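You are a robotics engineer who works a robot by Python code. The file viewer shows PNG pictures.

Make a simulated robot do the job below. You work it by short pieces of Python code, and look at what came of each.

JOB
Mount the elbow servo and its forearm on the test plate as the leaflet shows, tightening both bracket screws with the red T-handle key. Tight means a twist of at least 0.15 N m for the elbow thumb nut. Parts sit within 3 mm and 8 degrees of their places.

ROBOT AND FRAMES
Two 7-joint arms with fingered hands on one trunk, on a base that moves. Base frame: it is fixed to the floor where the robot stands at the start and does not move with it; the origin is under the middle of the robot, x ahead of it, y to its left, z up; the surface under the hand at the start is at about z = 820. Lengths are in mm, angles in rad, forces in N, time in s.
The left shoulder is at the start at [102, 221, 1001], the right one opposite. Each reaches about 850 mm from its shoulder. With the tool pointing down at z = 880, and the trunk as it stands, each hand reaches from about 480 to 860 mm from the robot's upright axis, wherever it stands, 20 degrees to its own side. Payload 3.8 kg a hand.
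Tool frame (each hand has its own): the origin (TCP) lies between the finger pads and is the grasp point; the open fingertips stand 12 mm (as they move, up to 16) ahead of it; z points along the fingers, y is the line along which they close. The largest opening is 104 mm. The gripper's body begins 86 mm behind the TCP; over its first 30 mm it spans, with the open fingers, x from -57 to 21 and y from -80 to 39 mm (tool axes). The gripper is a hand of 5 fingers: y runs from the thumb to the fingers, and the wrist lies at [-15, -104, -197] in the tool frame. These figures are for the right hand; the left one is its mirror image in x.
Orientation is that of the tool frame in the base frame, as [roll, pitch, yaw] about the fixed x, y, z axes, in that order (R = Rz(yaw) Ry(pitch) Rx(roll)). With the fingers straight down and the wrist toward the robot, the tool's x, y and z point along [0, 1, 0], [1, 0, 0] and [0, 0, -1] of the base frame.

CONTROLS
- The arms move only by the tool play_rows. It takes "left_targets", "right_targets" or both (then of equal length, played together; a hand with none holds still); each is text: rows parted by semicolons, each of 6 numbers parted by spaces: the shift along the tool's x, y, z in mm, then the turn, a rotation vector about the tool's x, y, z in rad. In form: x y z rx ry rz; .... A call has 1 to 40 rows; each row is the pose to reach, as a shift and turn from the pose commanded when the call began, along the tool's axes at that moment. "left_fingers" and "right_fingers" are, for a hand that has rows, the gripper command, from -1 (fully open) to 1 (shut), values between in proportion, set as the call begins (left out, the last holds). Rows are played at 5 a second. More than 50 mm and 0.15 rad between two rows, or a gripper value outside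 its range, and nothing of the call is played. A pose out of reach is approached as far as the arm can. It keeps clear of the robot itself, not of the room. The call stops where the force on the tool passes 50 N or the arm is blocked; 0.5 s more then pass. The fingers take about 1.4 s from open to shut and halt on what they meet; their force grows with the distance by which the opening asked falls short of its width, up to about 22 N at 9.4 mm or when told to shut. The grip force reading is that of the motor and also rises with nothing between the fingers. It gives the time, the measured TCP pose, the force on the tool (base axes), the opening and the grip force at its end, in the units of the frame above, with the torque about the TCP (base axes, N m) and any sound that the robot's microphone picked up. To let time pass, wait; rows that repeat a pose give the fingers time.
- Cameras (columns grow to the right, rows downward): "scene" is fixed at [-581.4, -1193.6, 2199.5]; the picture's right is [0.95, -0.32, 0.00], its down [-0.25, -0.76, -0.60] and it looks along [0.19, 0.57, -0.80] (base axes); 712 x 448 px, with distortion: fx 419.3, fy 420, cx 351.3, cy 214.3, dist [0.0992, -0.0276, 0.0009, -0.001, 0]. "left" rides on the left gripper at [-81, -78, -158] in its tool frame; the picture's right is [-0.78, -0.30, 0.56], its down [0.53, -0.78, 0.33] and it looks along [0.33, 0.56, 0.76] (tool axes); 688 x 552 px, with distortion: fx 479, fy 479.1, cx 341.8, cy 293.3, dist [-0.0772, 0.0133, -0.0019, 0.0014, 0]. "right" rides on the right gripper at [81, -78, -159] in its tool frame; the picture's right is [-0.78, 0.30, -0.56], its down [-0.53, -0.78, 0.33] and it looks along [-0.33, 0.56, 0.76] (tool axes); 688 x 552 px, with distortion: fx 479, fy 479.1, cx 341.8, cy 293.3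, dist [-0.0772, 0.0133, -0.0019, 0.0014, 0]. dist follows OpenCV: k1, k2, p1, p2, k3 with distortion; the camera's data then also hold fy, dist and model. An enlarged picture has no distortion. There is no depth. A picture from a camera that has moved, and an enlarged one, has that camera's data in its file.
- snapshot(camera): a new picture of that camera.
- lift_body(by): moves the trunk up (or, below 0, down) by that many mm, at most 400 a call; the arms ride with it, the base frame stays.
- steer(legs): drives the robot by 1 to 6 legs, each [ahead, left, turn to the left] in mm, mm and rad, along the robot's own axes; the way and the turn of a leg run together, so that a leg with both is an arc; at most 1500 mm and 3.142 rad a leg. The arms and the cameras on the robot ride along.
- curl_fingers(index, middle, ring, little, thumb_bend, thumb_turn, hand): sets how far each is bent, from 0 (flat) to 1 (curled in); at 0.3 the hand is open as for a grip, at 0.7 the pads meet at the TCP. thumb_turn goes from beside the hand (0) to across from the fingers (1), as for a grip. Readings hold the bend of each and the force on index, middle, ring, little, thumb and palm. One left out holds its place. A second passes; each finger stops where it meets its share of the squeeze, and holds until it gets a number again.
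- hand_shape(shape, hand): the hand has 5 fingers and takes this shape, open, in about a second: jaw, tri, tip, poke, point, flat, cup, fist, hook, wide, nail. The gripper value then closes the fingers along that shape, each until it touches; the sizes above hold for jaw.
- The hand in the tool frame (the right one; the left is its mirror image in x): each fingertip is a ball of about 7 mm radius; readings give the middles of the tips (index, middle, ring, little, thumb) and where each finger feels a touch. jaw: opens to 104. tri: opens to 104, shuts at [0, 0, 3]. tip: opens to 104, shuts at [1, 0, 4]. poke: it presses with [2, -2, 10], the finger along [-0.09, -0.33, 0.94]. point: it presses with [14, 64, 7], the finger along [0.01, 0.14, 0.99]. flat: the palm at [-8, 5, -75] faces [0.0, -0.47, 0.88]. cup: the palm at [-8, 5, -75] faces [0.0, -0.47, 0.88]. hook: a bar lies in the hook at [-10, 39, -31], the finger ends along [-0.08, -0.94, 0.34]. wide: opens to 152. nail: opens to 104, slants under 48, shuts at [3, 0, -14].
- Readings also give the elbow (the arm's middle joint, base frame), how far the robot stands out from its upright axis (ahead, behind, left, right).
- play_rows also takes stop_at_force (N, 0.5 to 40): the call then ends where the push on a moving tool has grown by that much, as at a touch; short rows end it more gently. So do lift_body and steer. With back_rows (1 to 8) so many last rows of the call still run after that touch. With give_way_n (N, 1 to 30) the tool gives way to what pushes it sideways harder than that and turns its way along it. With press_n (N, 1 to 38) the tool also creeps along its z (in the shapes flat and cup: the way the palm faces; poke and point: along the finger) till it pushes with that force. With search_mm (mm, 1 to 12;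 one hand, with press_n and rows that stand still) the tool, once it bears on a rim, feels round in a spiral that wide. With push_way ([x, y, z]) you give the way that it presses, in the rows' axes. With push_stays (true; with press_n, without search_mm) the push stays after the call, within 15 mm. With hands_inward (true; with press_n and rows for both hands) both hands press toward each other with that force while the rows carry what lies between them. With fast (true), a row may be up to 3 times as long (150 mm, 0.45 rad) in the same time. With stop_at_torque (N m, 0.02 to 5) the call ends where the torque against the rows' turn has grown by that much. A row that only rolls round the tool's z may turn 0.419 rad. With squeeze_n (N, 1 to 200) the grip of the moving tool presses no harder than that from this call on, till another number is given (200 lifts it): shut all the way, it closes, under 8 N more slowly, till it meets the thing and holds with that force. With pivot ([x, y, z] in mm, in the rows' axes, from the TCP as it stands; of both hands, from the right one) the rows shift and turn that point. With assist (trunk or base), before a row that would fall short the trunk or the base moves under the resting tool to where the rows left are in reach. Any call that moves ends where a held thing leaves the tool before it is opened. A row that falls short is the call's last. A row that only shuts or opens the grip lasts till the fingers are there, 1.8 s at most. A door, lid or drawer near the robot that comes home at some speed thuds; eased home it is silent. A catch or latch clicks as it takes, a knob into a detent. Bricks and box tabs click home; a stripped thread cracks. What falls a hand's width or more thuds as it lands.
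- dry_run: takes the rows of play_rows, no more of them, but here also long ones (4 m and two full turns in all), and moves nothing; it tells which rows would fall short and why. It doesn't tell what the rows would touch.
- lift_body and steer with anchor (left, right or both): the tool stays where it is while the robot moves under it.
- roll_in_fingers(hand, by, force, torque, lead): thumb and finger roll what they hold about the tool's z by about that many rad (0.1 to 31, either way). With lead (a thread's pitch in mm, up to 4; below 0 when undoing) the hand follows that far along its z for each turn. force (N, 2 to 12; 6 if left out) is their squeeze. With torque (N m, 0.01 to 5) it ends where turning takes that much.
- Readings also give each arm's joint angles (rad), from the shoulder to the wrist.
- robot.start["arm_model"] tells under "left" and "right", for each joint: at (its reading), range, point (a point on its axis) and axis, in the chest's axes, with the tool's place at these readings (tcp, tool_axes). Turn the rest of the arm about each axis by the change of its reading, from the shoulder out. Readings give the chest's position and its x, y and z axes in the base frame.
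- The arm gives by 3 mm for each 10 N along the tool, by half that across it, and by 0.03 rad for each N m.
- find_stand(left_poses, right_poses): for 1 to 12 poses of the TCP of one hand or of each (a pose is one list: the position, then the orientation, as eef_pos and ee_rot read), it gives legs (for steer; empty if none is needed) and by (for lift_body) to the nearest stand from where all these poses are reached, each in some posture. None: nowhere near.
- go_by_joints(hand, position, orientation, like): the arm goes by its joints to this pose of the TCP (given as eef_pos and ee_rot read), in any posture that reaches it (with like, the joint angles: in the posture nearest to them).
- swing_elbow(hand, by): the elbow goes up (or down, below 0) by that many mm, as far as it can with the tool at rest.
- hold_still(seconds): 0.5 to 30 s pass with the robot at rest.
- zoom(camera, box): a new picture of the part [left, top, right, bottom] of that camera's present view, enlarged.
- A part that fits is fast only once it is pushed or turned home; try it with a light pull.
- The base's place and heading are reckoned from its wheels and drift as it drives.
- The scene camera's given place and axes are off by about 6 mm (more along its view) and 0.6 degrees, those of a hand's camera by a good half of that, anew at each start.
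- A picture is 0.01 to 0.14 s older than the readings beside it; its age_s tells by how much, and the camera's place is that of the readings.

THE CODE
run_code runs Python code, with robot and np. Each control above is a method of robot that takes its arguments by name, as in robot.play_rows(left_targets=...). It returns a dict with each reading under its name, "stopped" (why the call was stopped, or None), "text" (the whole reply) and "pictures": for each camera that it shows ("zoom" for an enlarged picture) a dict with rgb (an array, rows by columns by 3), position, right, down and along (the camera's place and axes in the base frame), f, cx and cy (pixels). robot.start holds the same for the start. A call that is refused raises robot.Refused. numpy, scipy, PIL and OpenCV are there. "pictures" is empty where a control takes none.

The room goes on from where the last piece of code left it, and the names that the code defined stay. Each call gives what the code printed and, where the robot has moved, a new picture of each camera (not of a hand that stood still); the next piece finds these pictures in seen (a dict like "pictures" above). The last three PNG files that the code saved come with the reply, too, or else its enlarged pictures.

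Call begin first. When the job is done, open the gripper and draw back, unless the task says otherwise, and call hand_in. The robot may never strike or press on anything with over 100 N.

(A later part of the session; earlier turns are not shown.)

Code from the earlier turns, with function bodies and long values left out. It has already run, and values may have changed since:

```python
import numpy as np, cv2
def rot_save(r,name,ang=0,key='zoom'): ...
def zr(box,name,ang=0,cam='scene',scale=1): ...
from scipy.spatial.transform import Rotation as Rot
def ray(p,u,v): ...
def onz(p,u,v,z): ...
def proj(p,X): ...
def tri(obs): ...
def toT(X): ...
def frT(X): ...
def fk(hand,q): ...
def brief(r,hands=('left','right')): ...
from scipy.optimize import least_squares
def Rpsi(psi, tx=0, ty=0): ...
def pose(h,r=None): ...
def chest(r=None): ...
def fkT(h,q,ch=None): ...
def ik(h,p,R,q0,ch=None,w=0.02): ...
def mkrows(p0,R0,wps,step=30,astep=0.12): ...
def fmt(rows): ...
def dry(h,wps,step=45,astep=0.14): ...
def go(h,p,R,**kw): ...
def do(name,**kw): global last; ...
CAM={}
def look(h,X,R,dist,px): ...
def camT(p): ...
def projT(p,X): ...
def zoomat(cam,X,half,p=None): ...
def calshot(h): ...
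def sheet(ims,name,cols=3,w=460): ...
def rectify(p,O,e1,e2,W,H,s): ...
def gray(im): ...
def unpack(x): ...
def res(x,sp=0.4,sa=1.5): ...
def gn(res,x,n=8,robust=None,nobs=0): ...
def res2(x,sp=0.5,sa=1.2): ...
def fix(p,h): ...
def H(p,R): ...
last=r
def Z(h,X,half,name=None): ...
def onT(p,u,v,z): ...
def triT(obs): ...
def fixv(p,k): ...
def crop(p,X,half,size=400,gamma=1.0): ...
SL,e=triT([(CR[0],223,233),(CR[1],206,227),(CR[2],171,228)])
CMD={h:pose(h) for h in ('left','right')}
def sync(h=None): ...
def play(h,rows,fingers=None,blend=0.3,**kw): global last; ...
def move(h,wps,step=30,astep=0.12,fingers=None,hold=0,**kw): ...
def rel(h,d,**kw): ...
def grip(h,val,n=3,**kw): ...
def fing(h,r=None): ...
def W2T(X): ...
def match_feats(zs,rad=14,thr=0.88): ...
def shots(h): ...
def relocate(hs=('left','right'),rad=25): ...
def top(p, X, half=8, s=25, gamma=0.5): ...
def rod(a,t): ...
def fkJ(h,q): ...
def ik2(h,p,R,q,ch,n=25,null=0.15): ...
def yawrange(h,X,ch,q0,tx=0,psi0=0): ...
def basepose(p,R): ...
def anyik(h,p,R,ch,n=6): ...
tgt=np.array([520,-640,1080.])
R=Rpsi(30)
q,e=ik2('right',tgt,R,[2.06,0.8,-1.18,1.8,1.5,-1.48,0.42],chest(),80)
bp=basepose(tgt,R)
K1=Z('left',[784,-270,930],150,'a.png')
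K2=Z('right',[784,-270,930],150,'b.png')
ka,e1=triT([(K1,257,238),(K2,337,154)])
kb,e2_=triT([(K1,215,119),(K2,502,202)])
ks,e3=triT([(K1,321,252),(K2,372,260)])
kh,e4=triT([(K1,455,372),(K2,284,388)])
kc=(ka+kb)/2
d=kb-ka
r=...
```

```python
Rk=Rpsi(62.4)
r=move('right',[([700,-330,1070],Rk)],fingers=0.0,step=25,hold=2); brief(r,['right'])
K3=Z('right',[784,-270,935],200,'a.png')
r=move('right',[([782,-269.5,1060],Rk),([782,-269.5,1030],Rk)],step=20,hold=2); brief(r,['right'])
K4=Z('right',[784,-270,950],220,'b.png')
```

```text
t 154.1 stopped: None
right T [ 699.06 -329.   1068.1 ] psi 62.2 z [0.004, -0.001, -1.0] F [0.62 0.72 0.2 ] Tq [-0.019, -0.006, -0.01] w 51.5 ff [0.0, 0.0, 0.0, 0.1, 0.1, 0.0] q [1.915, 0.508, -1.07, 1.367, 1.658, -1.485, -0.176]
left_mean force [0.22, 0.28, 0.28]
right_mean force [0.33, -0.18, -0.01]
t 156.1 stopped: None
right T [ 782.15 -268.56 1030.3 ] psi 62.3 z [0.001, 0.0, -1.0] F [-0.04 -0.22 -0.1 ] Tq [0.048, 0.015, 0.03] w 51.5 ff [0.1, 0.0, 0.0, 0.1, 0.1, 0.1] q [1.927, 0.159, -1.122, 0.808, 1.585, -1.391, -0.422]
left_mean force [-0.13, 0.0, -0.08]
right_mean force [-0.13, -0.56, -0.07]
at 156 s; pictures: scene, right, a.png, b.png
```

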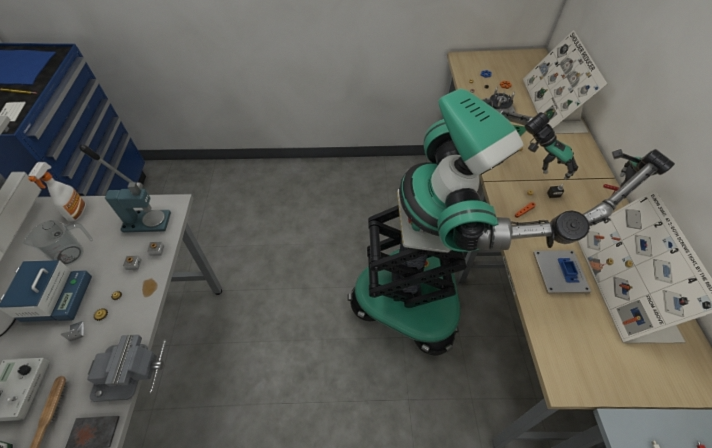

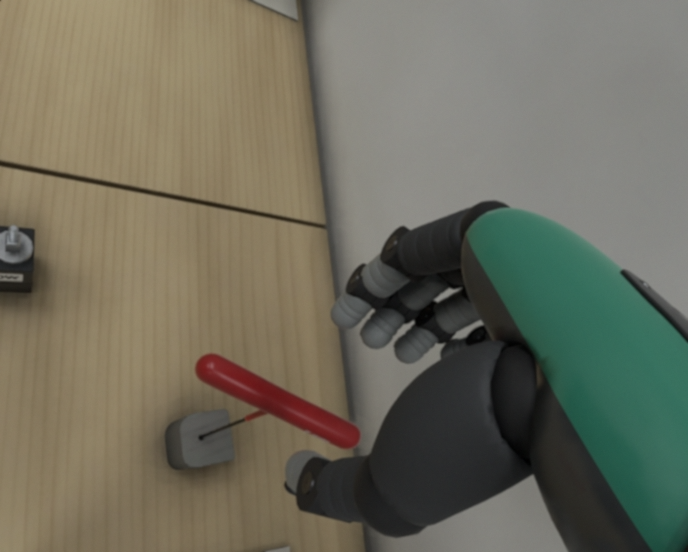

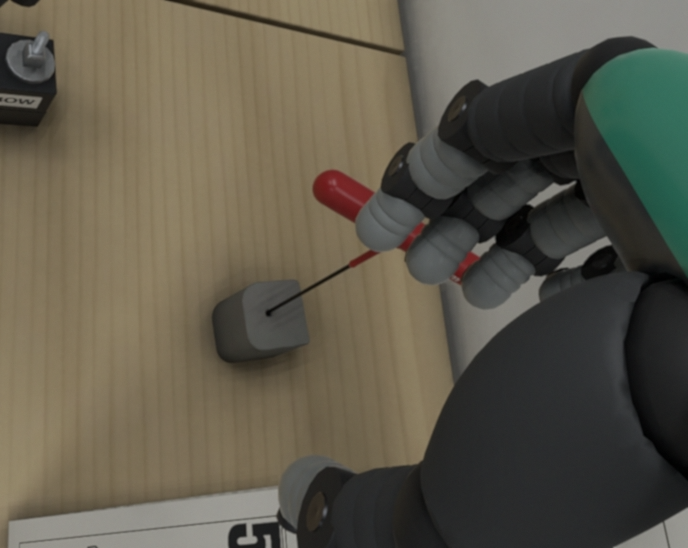

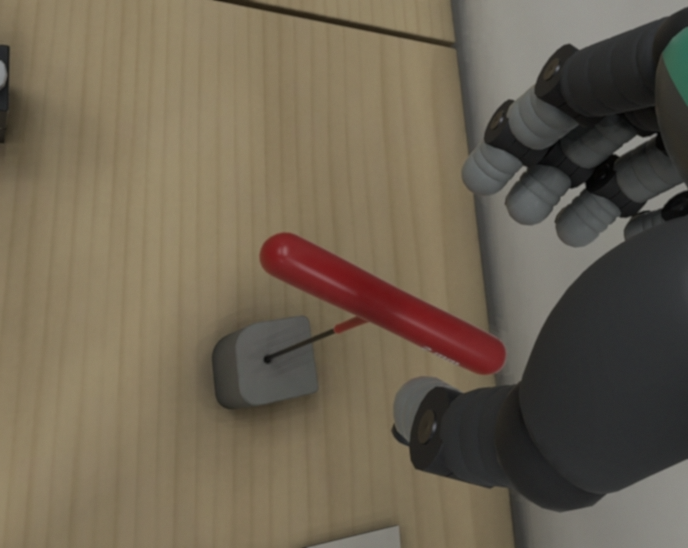

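```python
ka,e1=triT([(K1,257,238),(K2,337,154),(K3,331,189),(K4,284,256)]);kb,e2_=triT([(K1,215,119),(K2,502,202),(K4,486,354)]);ks,e3=triT([(K1,321,252),(K2,372,260),(K3,351,265),(K4,335,330)]);kh,e4=triT([(K1,455,372),(K2,284,388),(K3,268,313),(K4,267,359)])
print(ka,e1,kb,e2_,ks,e3,kh,e4); kc=(ka+kb)/2; d=kb-ka; print(kc,np.linalg.norm(d),np.degrees(np.arctan2(d[1],d[0])))
a,b=onT(K4,284,256,987.5),onT(K4,486,354,987.5); print(a,b,(a+b)/2,np.degrees(np.arctan2(*(b-a)[[1,0]])),onT(K4,267,359,860))
p,R=pose('right'); 
K5=Z('left',[784,-270,990],90,'a.png')
```

```text
[ 747.15 -254.38  987.28] [1.3, 1.97, 1.05, 0.98] [ 810.12 -285.26  992.29] [1.65, 1.37, 0.62] [ 780.01 -271.1   946.57] [1.51, 1.98, 0.6, 1.31] [ 784.26 -272.98  860.55] [1.35, 1.52, 0.63, 1.03]
[ 778.63 -269.82  989.79] 70.32050202824175 -26.121679132816837
[ 746.09 -254.14  987.5 ] [ 812.75 -284.78  987.5 ] [ 779.42 -269.46  987.5 ] -24.68393029444441 [ 783.57 -272.36  860.  ]
at 156 s; pictures: a.png
```

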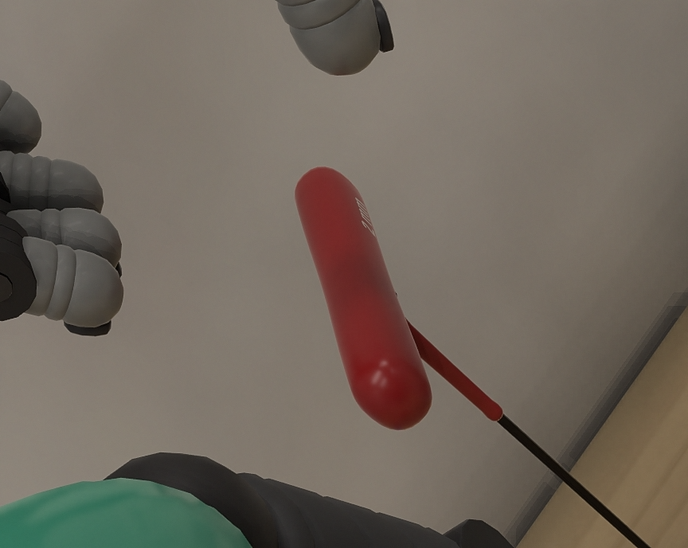

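```python
def frame(zax,xh):
    z=np.array(zax,float);z/=np.linalg.norm(z);x=np.array(xh,float);x=x-z*(x@z);x/=np.linalg.norm(x);return np.stack([x,np.cross(z,x),z],1)
Rk=frame(kh-kc,ka-kb); print(Rk)
pk=kc-3.0*Rk[:,2]
r=move('right',[(pk-20*Rk[:,2],Rk)],step=10,fingers=0.25,hold=2)
r=move('right',[(pk,Rk)],step=5,stop_at_force=2); r=do('hold_still',seconds=0.5); brief(r,['right']); fing('right')
K5=Z('left',kc,70,'a.png');K6=Z('right',kc,150,'b.png')
```

```text
[[-0.9   0.44  0.04]
 [ 0.44  0.9  -0.02]
 [-0.05 -0.   -1.  ]]
t 159.1 stopped: None
right T [ 777.7  -269.42  992.1 ] psi 64.2 z [0.042, -0.026, -0.999] F [-0.69  0.52  0.  ] Tq [0.017, 0.047, -0.01] w 39.3 ff [0.1, 0.0, 0.1, 0.0, 0.0, 0.0] q [1.869, 0.234, -1.19, 0.963, 1.585, -1.309, -0.408]
left_mean force [0.14, -0.29, -0.28]
right_mean force [0.09, -0.18, -0.06]
right w 39.3 gf 0.1 ff [0.1, 0.0, 0.1, 0.0, 0.0, 0.0] tips [[5.7, 25.6, 3.4], [-11.6, 26.9, 4.5], [-26.7, 26.5, -0.1], [0.1, -27.3, 3.2]] F [ 0.14 -0.15 -0.06] {}
at 159 s; pictures: scene, right, a.png, b.png
```

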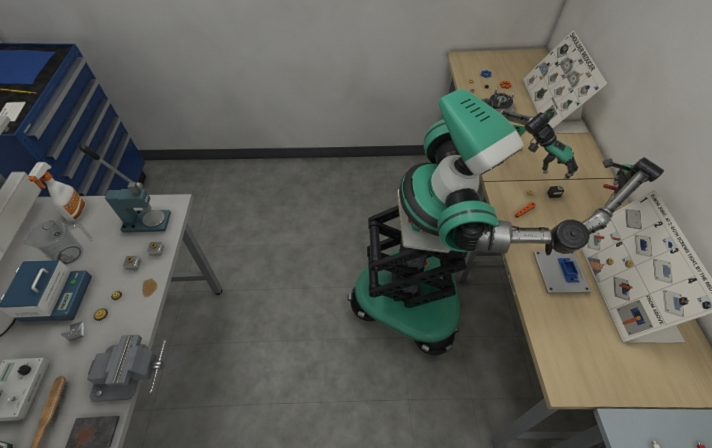

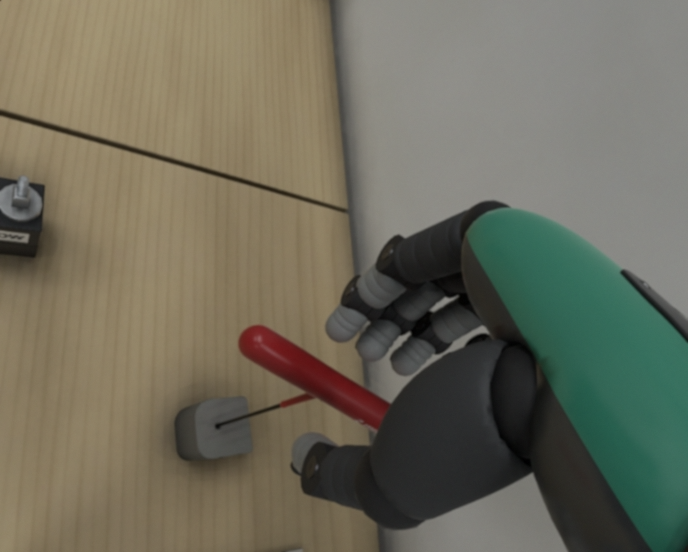

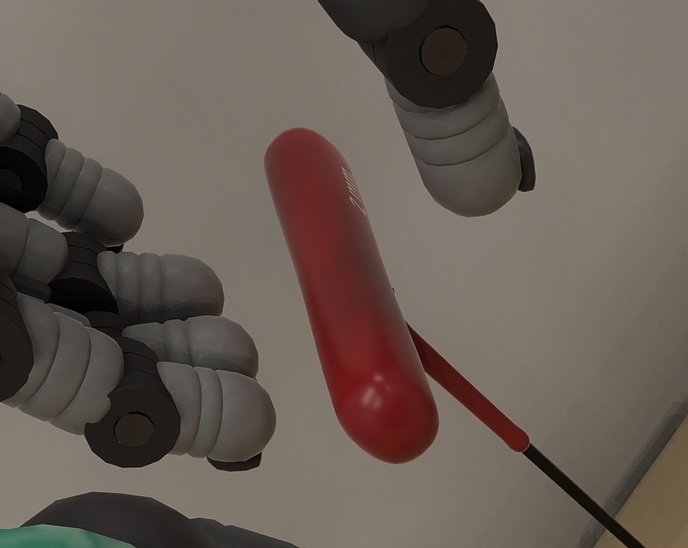

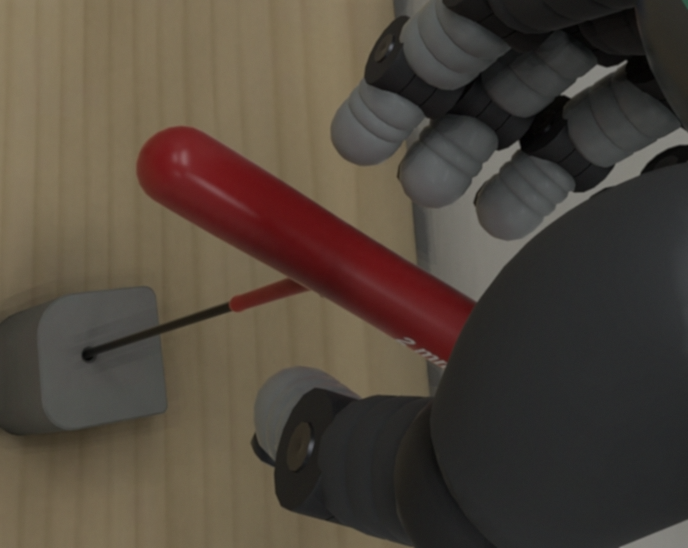

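```python
p,R=pose('right')
def inT(X,h='right'):
    p,R=pose(h); return R.T@(np.array(X)-p)
for n,a,b in [('index',(231,414),(366,130)),('middle',(216,357),(435,172)),('ring',(184,291),(509,206)),('thumb',(470,165),(298,410)),('near',(387,412),(180,168)),('sleeve',(526,445),(231,306))]:
    X,e=triT([(K5,*a),(K6,*b)]); print(n,inT(X),e)
print('far',inT(triT([(K5,301,163),(K4,486,354)])[0]), 'hole',inT(onT(K6,88,355,860.5)))
```

```text
index [ 3.72 27.47  3.55] [0.21, 0.21]
middle [-13.25  27.83   3.55] [0.02, 0.02]
ring [-29.13  27.99  -0.55] [0.01, 0.01]
thumb [ -1.08 -25.33   2.44] [0.24, 0.24]
near [33.45  1.47  3.62] [0.39, 0.39]
sleeve [-0.98  0.87 46.15] [0.41, 0.41]
far [-34.55  -0.19   0.04] hole [ -1.91   1.32 131.85]
at 159 s; pictures: none, as the robot has not moved
```

```python
KEYPOSE=(CMD['right'][0].copy(),CMD['right'][1].copy()); KEYREAD=pose('right'); K6hole=K6
ims=[]
for val in (0.58,0.68,0.75,0.82):
    r=grip('right',val); fing('right'); ims.append(Z('left',kc,70)['rgb'])
sheet(ims,'a.png',2,600)
```

```text
right w 21.0 gf 0.0 ff [0.0, 0.0, 0.1, 0.0, 0.1, 0.1] tips [[5.7, 18.0, 4.0], [-10.3, 18.2, 4.0], [-27.0, 19.1, 0.0], [0.3, -19.7, 3.1]] F [0.04 0.18 0.04] {}
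right w 15.8 gf 0.0 ff [0.0, 0.1, 0.0, 0.1, 0.1, 0.0] tips [[6.2, 15.2, 3.5], [-11.2, 16.5, 2.6], [-26.8, 16.4, -0.3], [-0.1, -17.4, 3.5]] F [-0.09 -0.14 -0.17] {}
right w 11.6 gf 1.2 ff [0.9, 0.1, 0.4, 0.0, 1.3, 0.0] tips [[6.4, 13.4, 4.2], [-11.9, 12.8, 4.1], [-28.4, 11.5, 1.2], [-0.6, -11.5, 2.9]] F [ 0.01 -0.01  0.45] {'right_touch': [[6.1, 7.1, 4.0], None, [-27.5, 4.9, 2.7], None, [-0.7, -6.0, 4.2]]}
right w 11.3 gf 5.4 ff [2.9, 0.6, 0.9, 0.1, 4.6, 0.0] tips [[6.4, 13.4, 4.2], [-11.4, 11.3, 2.7], [-28.2, 9.0, 1.3], [0.8, -11.1, 2.4]] F [ 0.04 -0.17  0.5 ] {'right_touch': [[5.7, 7.6, 2.9], [-10.5, 5.9, 3.6], [-26.7, 3.6, 1.0], None, [-0.1, -4.6, 3.0]]}
at 165 s; pictures: scene, right, a.png
```

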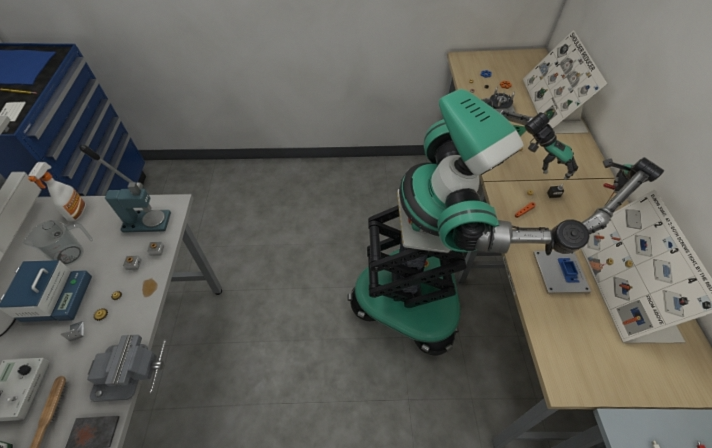

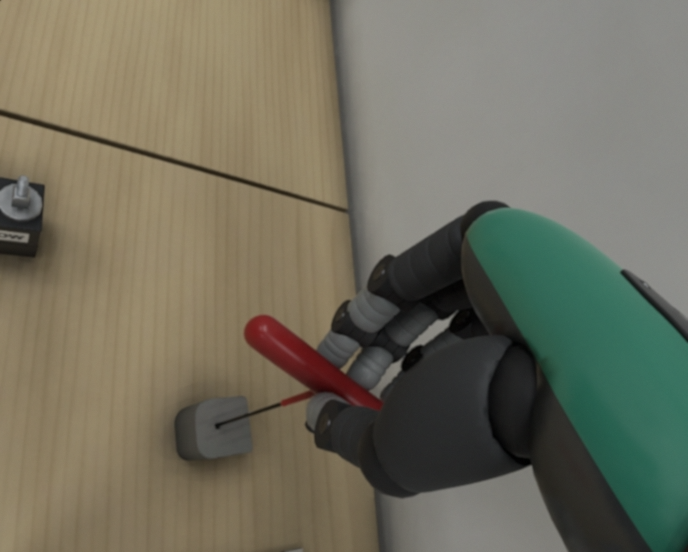

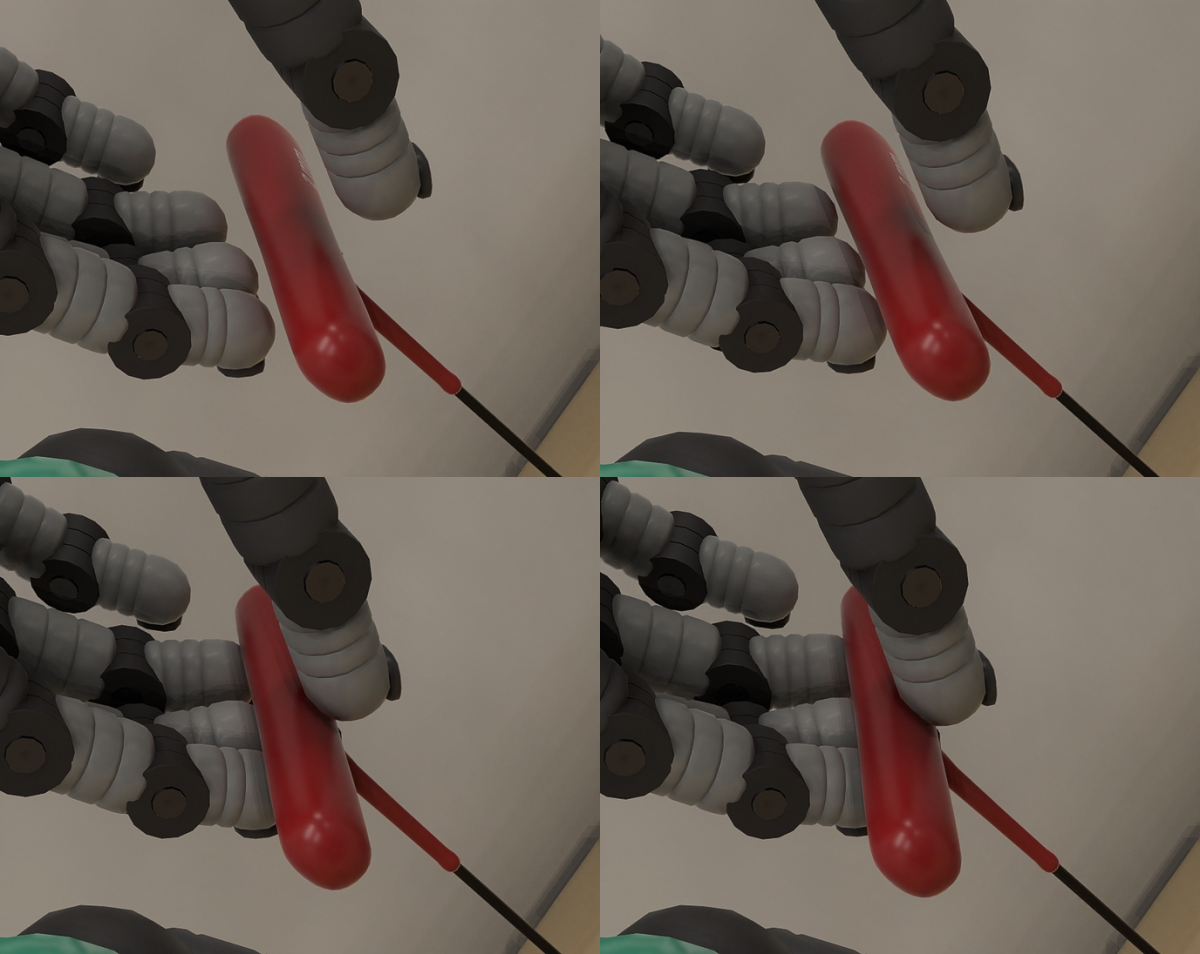

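```python
ims=[]
for val in (0.89,0.96):
    r=grip('right',val); fing('right'); ims.append(Z('left',kc,70)['rgb'])
for i in range(2):
    r=do('hold_still',seconds=3); fing('right'); ims.append(Z('left',kc,70)['rgb'])
sheet(ims,'a.png',2,600)
```

```text
right w 9.6 gf 8.8 ff [5.6, 1.5, 1.3, 0.0, 8.5, 0.1] tips [[6.4, 13.4, 4.2], [-11.4, 11.3, 2.7], [-27.5, 9.1, 0.1], [0.5, -10.8, 2.0]] F [-0.13 -0.06  0.3 ] {'right_touch': [[6.5, 7.9, 3.6], [-11.8, 6.2, 4.6], [-26.9, 4.5, 0.4], None, [-0.5, -4.7, 3.0]]}
right w 9.5 gf 17.2 ff [10.3, 3.5, 2.3, 0.1, 16.0, 0.0] tips [[6.1, 11.8, 3.7], [-10.3, 11.7, 2.5], [-26.4, 10.3, 1.2], [-0.2, -9.9, 0.7]] F [-0.16 -0.46  0.36] {'right_touch': [[6.4, 7.9, 3.6], [-10.6, 6.9, 3.5], [-26.5, 4.0, 1.3], None, [-0.3, -4.8, 2.8]]}
right w 9.1 gf 15.9 ff [9.2, 3.4, 2.0, 0.1, 14.7, 0.1] tips [[6.1, 14.0, 4.2], [-10.3, 11.7, 2.5], [-26.9, 9.6, 0.3], [-0.2, -9.9, 0.7]] F [-0.15 -0.18  0.58] {'right_touch': [[6.2, 8.2, 4.4], [-9.4, 5.8, 4.1], [-27.3, 3.8, 0.3], None, [0.5, -4.7, 3.0]]}
right w 9.0 gf 15.8 ff [9.0, 3.0, 2.0, 0.0, 13.7, 0.1] tips [[6.0, 12.2, 4.1], [-11.1, 11.9, 4.1], [-27.5, 8.9, 1.2], [-0.2, -9.9, 0.7]] F [ 0.08 -0.13  0.44] {'right_touch': [[6.5, 8.3, 3.6], [-10.4, 6.5, 4.3], [-26.5, 3.9, 1.5], None, [0.3, -5.4, 2.7]]}
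at 173 s; pictures: scene, a.png
```

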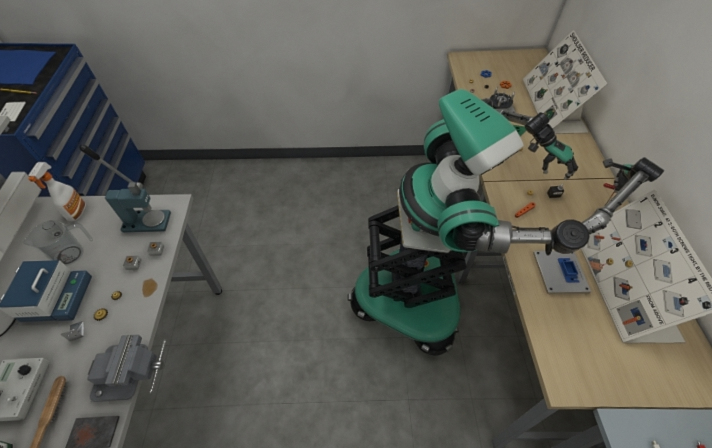

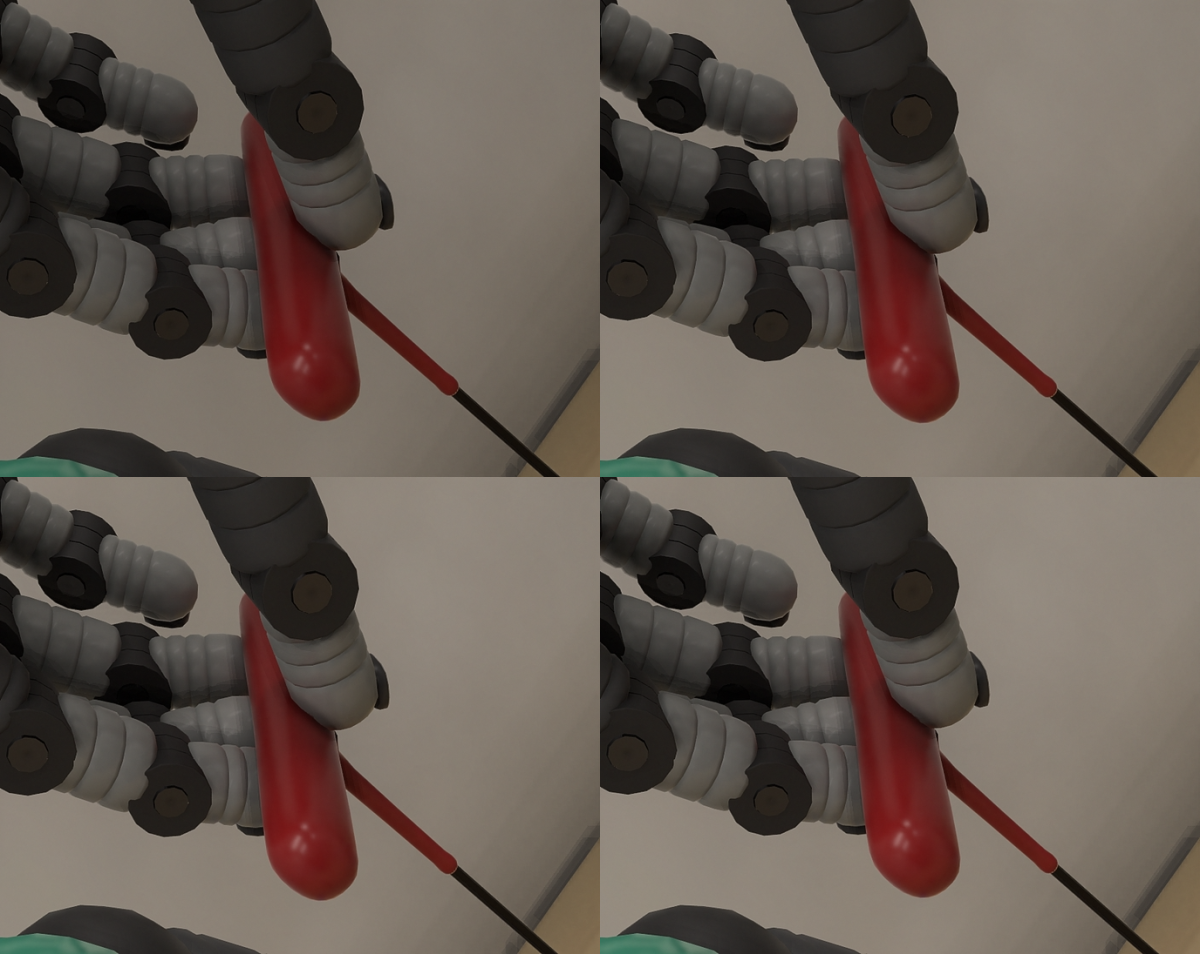

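```python
KEYGRIP=Z('right',kc,150)
ims=[]
ax=-Rk[:,2]
for dd in (10,12,12,12):
    r=rel('right',ax*dd,step=3,stop_at_force=4); fing('right'); ims.append(Z('left',[784,-272,875],45)['rgb'])
    if r['stopped']: break
sheet(ims,'a.png',2,600); brief(last,['right'])
```

```text
right w 8.9 gf 15.7 ff [9.0, 2.9, 2.0, 0.0, 13.5, 0.0] tips [[6.0, 12.2, 4.1], [-11.1, 11.9, 4.1], [-27.5, 8.9, 1.2], [-0.2, -9.9, 0.7]] F [ 0.15 -0.16 -1.  ] {'right_touch': [[6.0, 8.1, 4.4], [-9.8, 5.7, 4.2], [-27.0, 3.9, 1.5], None, [0.4, -5.1, 2.5]]}
right w 8.9 gf 15.6 ff [9.0, 2.9, 2.1, 0.0, 13.4, 0.0] tips [[6.0, 12.2, 4.1], [-11.1, 11.9, 4.1], [-27.5, 8.9, 1.2], [-0.2, -9.9, 0.7]] F [ 0.59  0.81 -0.3 ] {'right_touch': [[6.4, 7.3, 3.7], [-10.4, 6.5, 4.3], [-27.4, 4.2, 2.6], None, [0.3, -4.9, 3.0]]}
right w 8.9 gf 15.5 ff [8.9, 2.9, 1.9, 0.0, 13.6, 0.0] tips [[6.0, 12.2, 4.1], [-11.1, 11.9, 4.1], [-27.5, 8.9, 1.2], [-0.2, -9.9, 0.7]] F [-0.15  0.48  0.1 ] {'right_touch': [[6.0, 8.2, 3.9], [-10.0, 5.4, 4.3], [-26.4, 3.7, 1.8], None, [0.0, -5.7, 3.0]]}
right w 8.3 gf 14.4 ff [8.6, 2.7, 1.5, 0.1, 12.9, 0.0] tips [[6.0, 12.2, 4.1], [-11.1, 11.9, 4.1], [-27.5, 8.9, 1.2], [-0.5, -9.9, 3.5]] F [-0.24  0.45  0.  ] {'right_touch': [[6.2, 8.2, 4.4], [-10.2, 6.5, 3.9], [-26.0, 4.1, 2.3], None, [0.3, -5.2, 2.9]]}
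t 177.4 stopped: None
right T [ 777.65 -268.6  1037.6 ] psi 64.0 z [0.042, -0.026, -0.999] F [-0.24  0.45  0.  ] Tq [0.006, -0.019, 0.0] w 8.3 ff [8.6, 2.7, 1.5, 0.1, 12.9, 0.0] q [1.951, 0.18, -1.152, 0.864, 1.597, -1.384, -0.426]
at 177 s; pictures: scene, right, a.png
```

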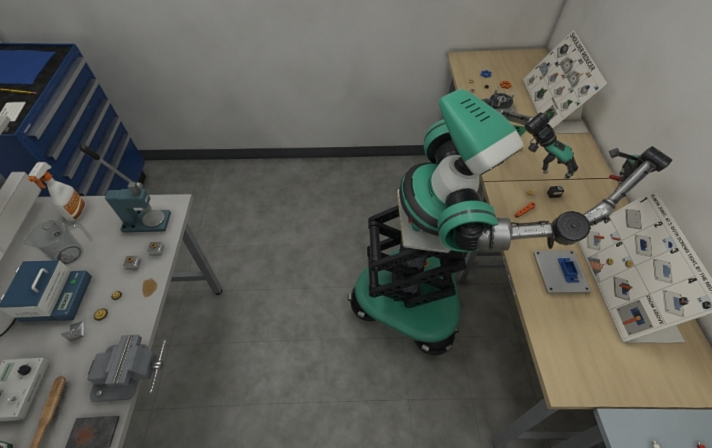

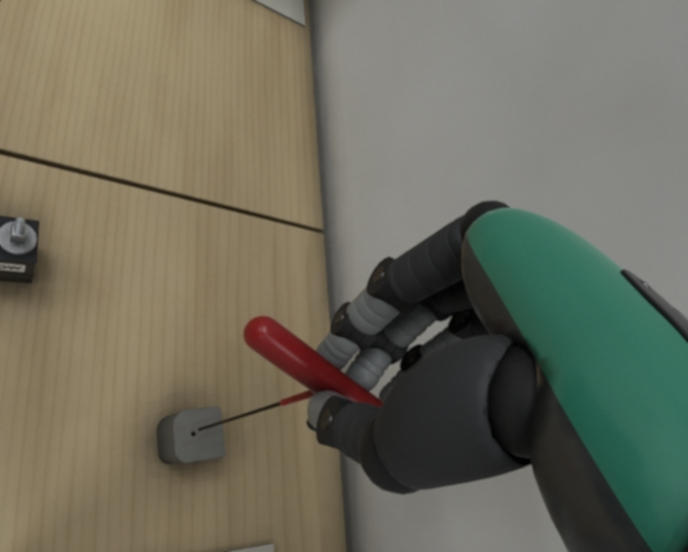

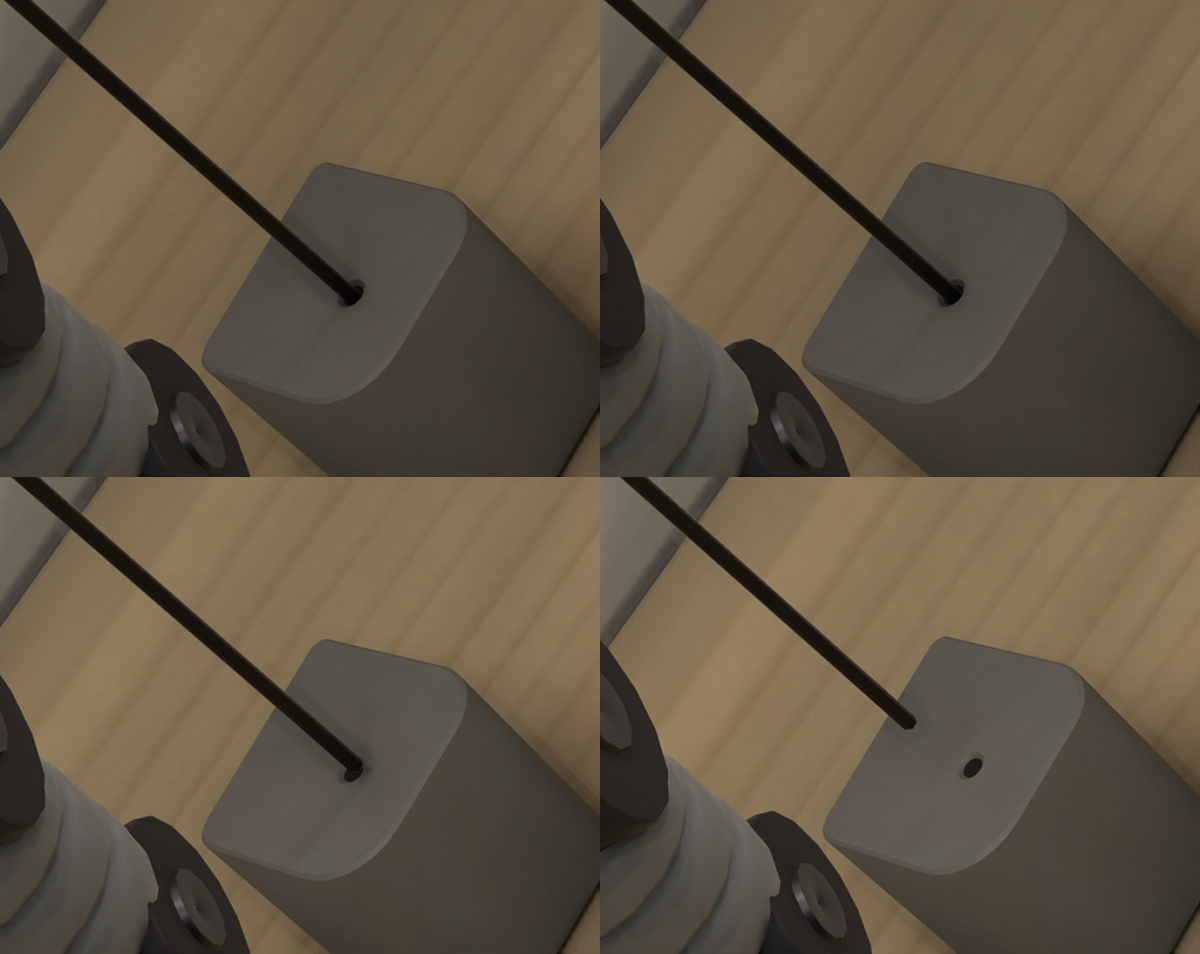

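```python
H1=Z('left',[784,-272,868],40,'a.png');H2=Z('right',[784,-272,868],40,'b.png')
KEYOUT=(CMD['right'][0].copy(),CMD['right'][1].copy())
def viewpose(h,X,az,el,dist,px,ty=0):
    c,M=CAM[h]; d=np.array([(px[0]-341.8)/479,(px[1]-293.3)/479,1]); d=M@(d/np.linalg.norm(d))
    az,el=np.radians([az,el]); w=-np.array([np.cos(el)*np.cos(az),np.cos(el)*np.sin(az),np.sin(el)])
    s_=least_squares(lambda x:Rpsi(x[0],x[1],ty)@d-w,[0,0.]); R=Rpsi(*s_.x,ty)
    return np.array(X)-w*dist-R@c,R,s_.x
for az,el,dist,px in [(150,38,330,(520,200)),(150,38,330,(480,130)),(140,35,350,(480,130)),(160,38,330,(520,130))]:
    p,R,x=viewpose('left',W2T(SL),az,el,dist,px); q,e=ik2('left',p,R,last['left_joint angles'],chest(),50)
    print(p,x,q,round(e,3),fkT('left',q)[2][3],fkT('left',q)[2][5])
```

```text
[ 513.49 -336.23  916.82] [-26.08 -18.49] [ 1.84  0.57 -1.54  2.47  0.65 -1.46  1.48] 0.0 [ 448.58   69.22 1065.58] [ 374.88 -251.72 1070.74]
[ 494.3  -325.12  899.26] [-25.22  -9.63] [ 1.95  0.57 -1.6   2.46  0.86 -1.43  1.52] 0.0 [ 447.32   67.83 1092.6 ] [ 377.63 -253.63 1076.25]
[ 509.05 -298.12  902.44] [-35.4  -12.64] [ 1.57  0.79 -1.31  2.49  0.77 -1.33  1.09] 0.051 [ 407.73  121.77 1011.09] [ 406.75 -201.95 1071.61]
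[ 469.8  -337.1   903.54] [-11.09 -11.95] [ 2.27  0.3  -1.75  2.45  1.01 -1.55  2.01] 0.0 [ 450.03   -5.48 1179.05] [ 332.31 -294.88 1074.89]
at 177 s; pictures: a.png, b.png
```

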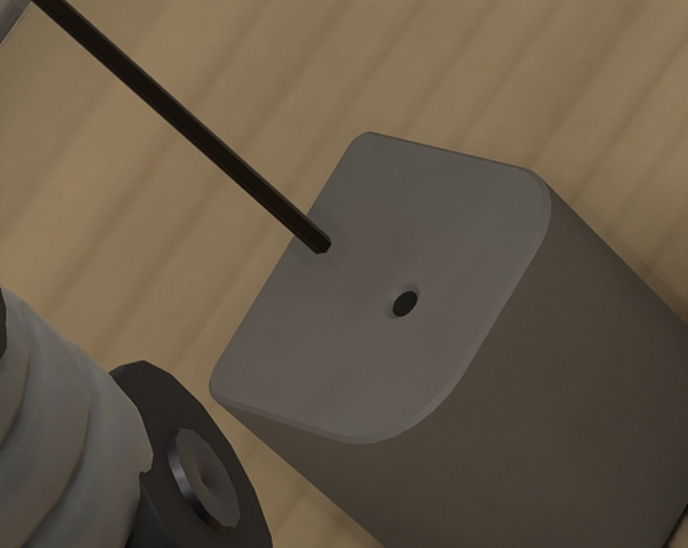

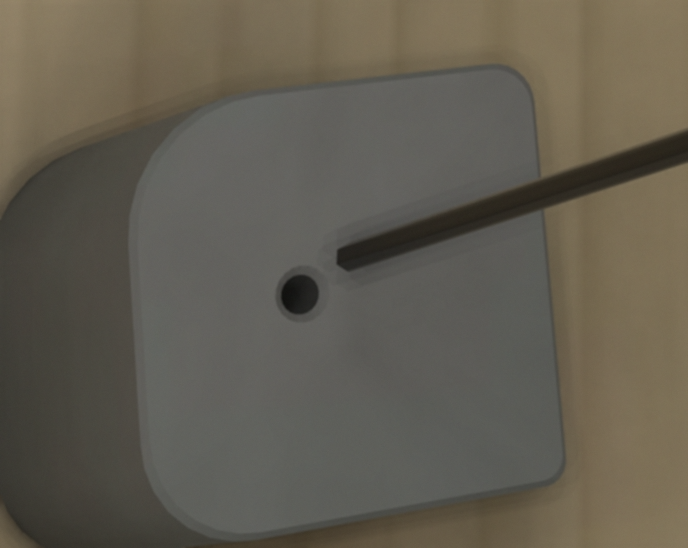

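```python
tp,e=triT([(H1,324,246),(H2,346,259)]); hole,e2_=triT([(H1,402,301),(H2,301,293)]); TIP=inT(tp); print(tp,e,hole,e2_,TIP)
HOLE=hole.copy()
def keypose(X,psi,TIP_=None):
    # tool pose with the key's shaft vertical and its tip at X
    t=TIP if TIP_ is None else TIP_; a=t-HC; a/=np.linalg.norm(a)
    A=Rot.align_vectors([[0,0,1.]],[a])[0].as_matrix()
    R=Rpsi(psi)@A; return np.array(X,float)-R@t,R
HC=np.array([-0.5,1.5,3.0])
p,R=CMD['right']
r=move('right',[(p+[0,0,20],R),keypose([700,-310,895],64),keypose([600,-470,895],64),keypose(W2T(SL)+[0,0,25],64)],step=15); fing('right'); brief(r,['right'])
p,R,x=viewpose('left',W2T(SL),150,38,315,(520,190)); print(p,x)
r=move('left',[([540,-280,960],R),(p,R)],step=25,fingers=0.6,hold=2); brief(r)
```

```text
[ 781.1  -271.77  874.96] [0.07, 0.07] [ 782.66 -273.35  860.8 ] [0.04, 0.04] [  3.48  -0.43 162.67]
right w 8.6 gf 16.3 ff [9.3, 2.7, 1.9, 0.1, 13.8, 0.0] tips [[6.0, 12.2, 4.1], [-11.1, 11.9, 4.1], [-27.6, 9.8, 1.2], [-0.5, -9.9, 3.5]] F [-0.25  0.13  0.3 ] {'right_touch': [[7.6, 7.9, 4.3], [-10.9, 5.1, 4.6], [-28.4, 3.7, 1.7], None, [0.7, -5.5, 2.7]]}
t 182.6 stopped: None
right T [ 590.19 -485.56 1027.  ] psi 64.0 z [0.033, 0.002, -0.999] F [-0.25  0.13  0.3 ] Tq [0.026, 0.018, 0.0] w 8.6 ff [9.3, 2.7, 1.9, 0.1, 13.8, 0.0] q [1.644, 1.169, -0.876, 1.944, 1.883, -1.452, -0.286]
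[ 521.6  -339.36  905.57] [-25.34 -17.55]
t 185.1 stopped: None
left T [ 521.2  -339.36  905.  ] psi -25.4 z [0.276, -0.129, -0.952] F [ 0.41  0.02 -0.8 ] Tq [-0.018, 0.026, -0.01] w 20.8 ff [0.1, 0.1, 0.0, 0.1, 0.1, 0.0] q [1.375, 0.492, -1.257, 2.431, 0.443, -1.63, 1.18]
right T [ 590.54 -485.34 1026.6 ] psi 64.0 z [0.032, 0.003, -0.999] F [ 0.32 -0.01  0.  ] Tq [-0.009, 0.029, 0.05] w 8.6 ff [9.3, 2.6, 1.7, 0.0, 13.5, 0.0] q [1.662, 1.176, -0.902, 1.944, 1.888, -1.44, -0.291]
left_mean force [0.21, 0.0, 0.01]
right_mean force [-0.13, 0.05, -0.23]
at 185 s; pictures: scene, right, left
```

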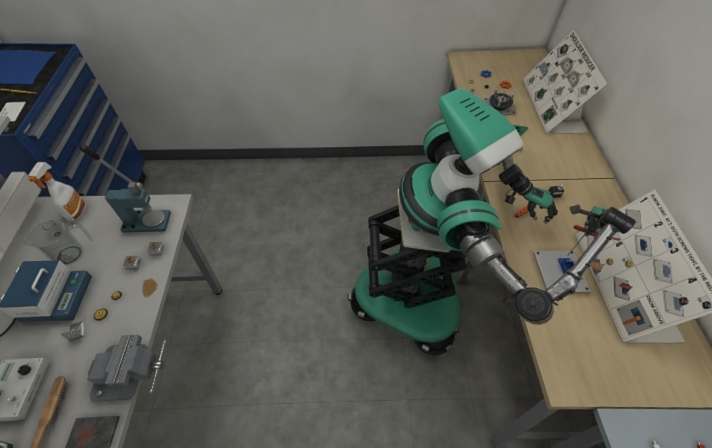

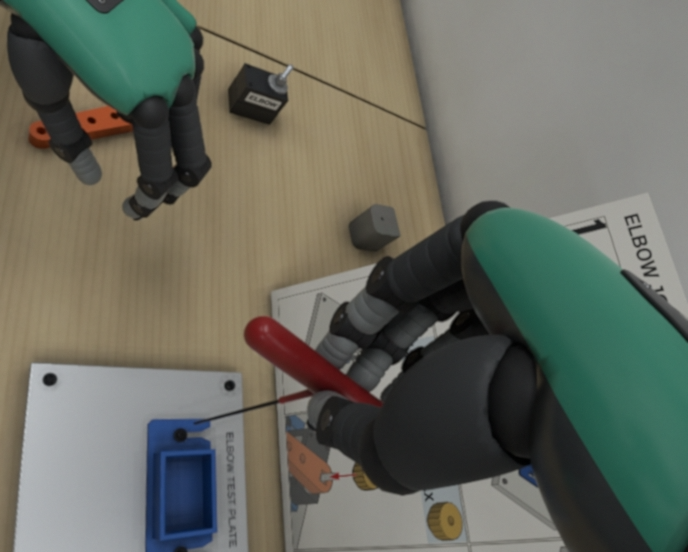

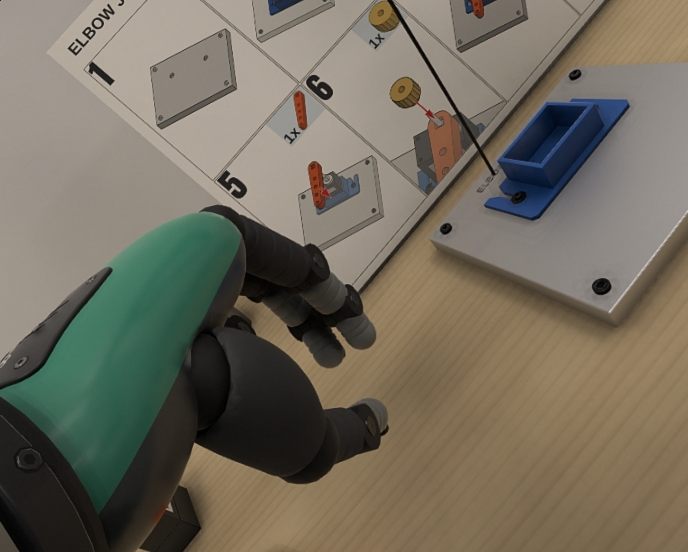

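```python
X=W2T(SL)+[0,0,8]
def rowsabs(h,poses):
    p0,R0=CMD[h]; return [np.r_[R0.T@(p-p0),Rot.from_matrix(R0.T@R).as_rotvec()] for p,R in poses]
rows=rowsabs('right',[keypose(X,ps) for ps in range(70,161,10)]); print(robot.dry_run(right_targets=fmt(rows))['text'])
rows=rowsabs('right',[keypose(X,ps) for ps in range(60,-111,-10)]); print(robot.dry_run(right_targets=fmt(rows))['text'])
print({k:v for k,v in last.items() if 'allow' in k})
```

```text
every row is in reach
right fingertips at the last pose, as now bent (base frame): [[409.0, -636.0, 1005.0], [419.0, -622.0, 1006.0], [431.0, -610.0, 1009.0], [439.0, -600.0, 1023.0], [430.0, -645.0, 1007.0]]
every row is in reach
right fingertips at the last pose, as now bent (base frame): [[420.0, -649.0, 1005.0], [406.0, -639.0, 1006.0], [394.0, -627.0, 1009.0], [383.0, -619.0, 1023.0], [428.0, -628.0, 1007.0]]
{"left joints allow a turn about the tool's z of": [4.363, -1.396]}
at 185 s; pictures: scene
```

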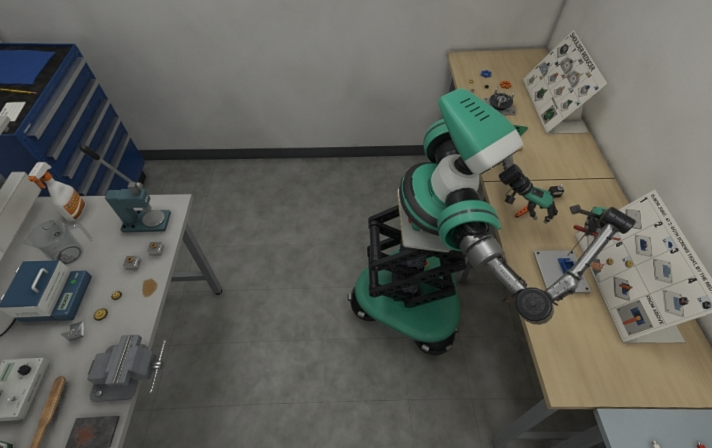

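```python
def gam(im,g=0.5): return (255*(im/255.)**g).astype(np.uint8)
X=W2T(SL)+[0,0,10]
def turnfree(X,ps0,ps1,**kw):
    n=max(1,int(np.ceil(abs(ps1-ps0)/7.5))); rows=rowsabs('right',[keypose(X,ps) for ps in np.linspace(ps0,ps1,n+1)[1:]]); rows+=[rows[-1]]*2
    return play('right',rows,**kw)
move('right',[keypose(X,64)],step=8)
REH=[];cur=64
for ps in (130,85,40,-5,-50,-95):
    r=turnfree(X,cur,ps); cur=ps
    a=Z('left',X-[0,0,5],30);b=Z('right',X-[0,0,5],30); REH.append((a,b,pose('right'),CMD['right']))
    p,R=pose('right'); print(ps,r['stopped'],p+R@TIP-X,r['right_joint angles'],chest()[0],r['right_finger forces'])
sheet([gam(x[0]['rgb']) for x in REH],'a.png',3,460); sheet([gam(x[1]['rgb']) for x in REH],'b.png',3,460)
```

```text
130 None [-1.54  0.37 -2.02] [1.717, 0.824, -0.993, 1.477, 2.173, -1.984, -1.33] [ 152.86 -289.33 1071.7 ] [8.7, 1.8, 2.1, 0.0, 12.5, 0.1]
85 None [ 0.31  2.   -1.  ] [1.669, 1.11, -0.965, 1.806, 2.049, -1.529, -0.691] [ 152.38 -289.17 1072.5 ] [9.2, 1.9, 2.2, 0.0, 13.2, 0.1]
40 None [ 0.55  0.67 -0.41] [1.703, 1.258, -0.979, 2.119, 1.653, -1.354, 0.192] [ 152.32 -289.29 1072.5 ] [8.7, 1.8, 1.8, 0.0, 12.5, 0.0]
-5 None [ 1.16  0.3  -0.61] [1.864, 1.108, -1.121, 2.238, 1.265, -1.719, 1.119] [ 152.19 -289.23 1072.4 ] [9.6, 1.8, 1.8, 0.0, 12.9, 0.0]
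-50 None [-0.78  0.37  0.28] [2.328, 0.85, -1.635, 2.073, 1.417, -2.011, 1.948] [ 153.05 -289.27 1066.1 ] [8.8, 1.3, 1.9, 0.1, 12.1, 0.0]
-95 None [-0.99 -1.61 -0.71] [2.616, 0.536, -2.105, 1.747, 1.911, -2.012, 2.588] [ 152.99 -288.77 1069.8 ] [8.7, 1.3, 1.8, 0.1, 11.8, 0.1]
at 198 s; pictures: scene, right, a.png, b.png
```

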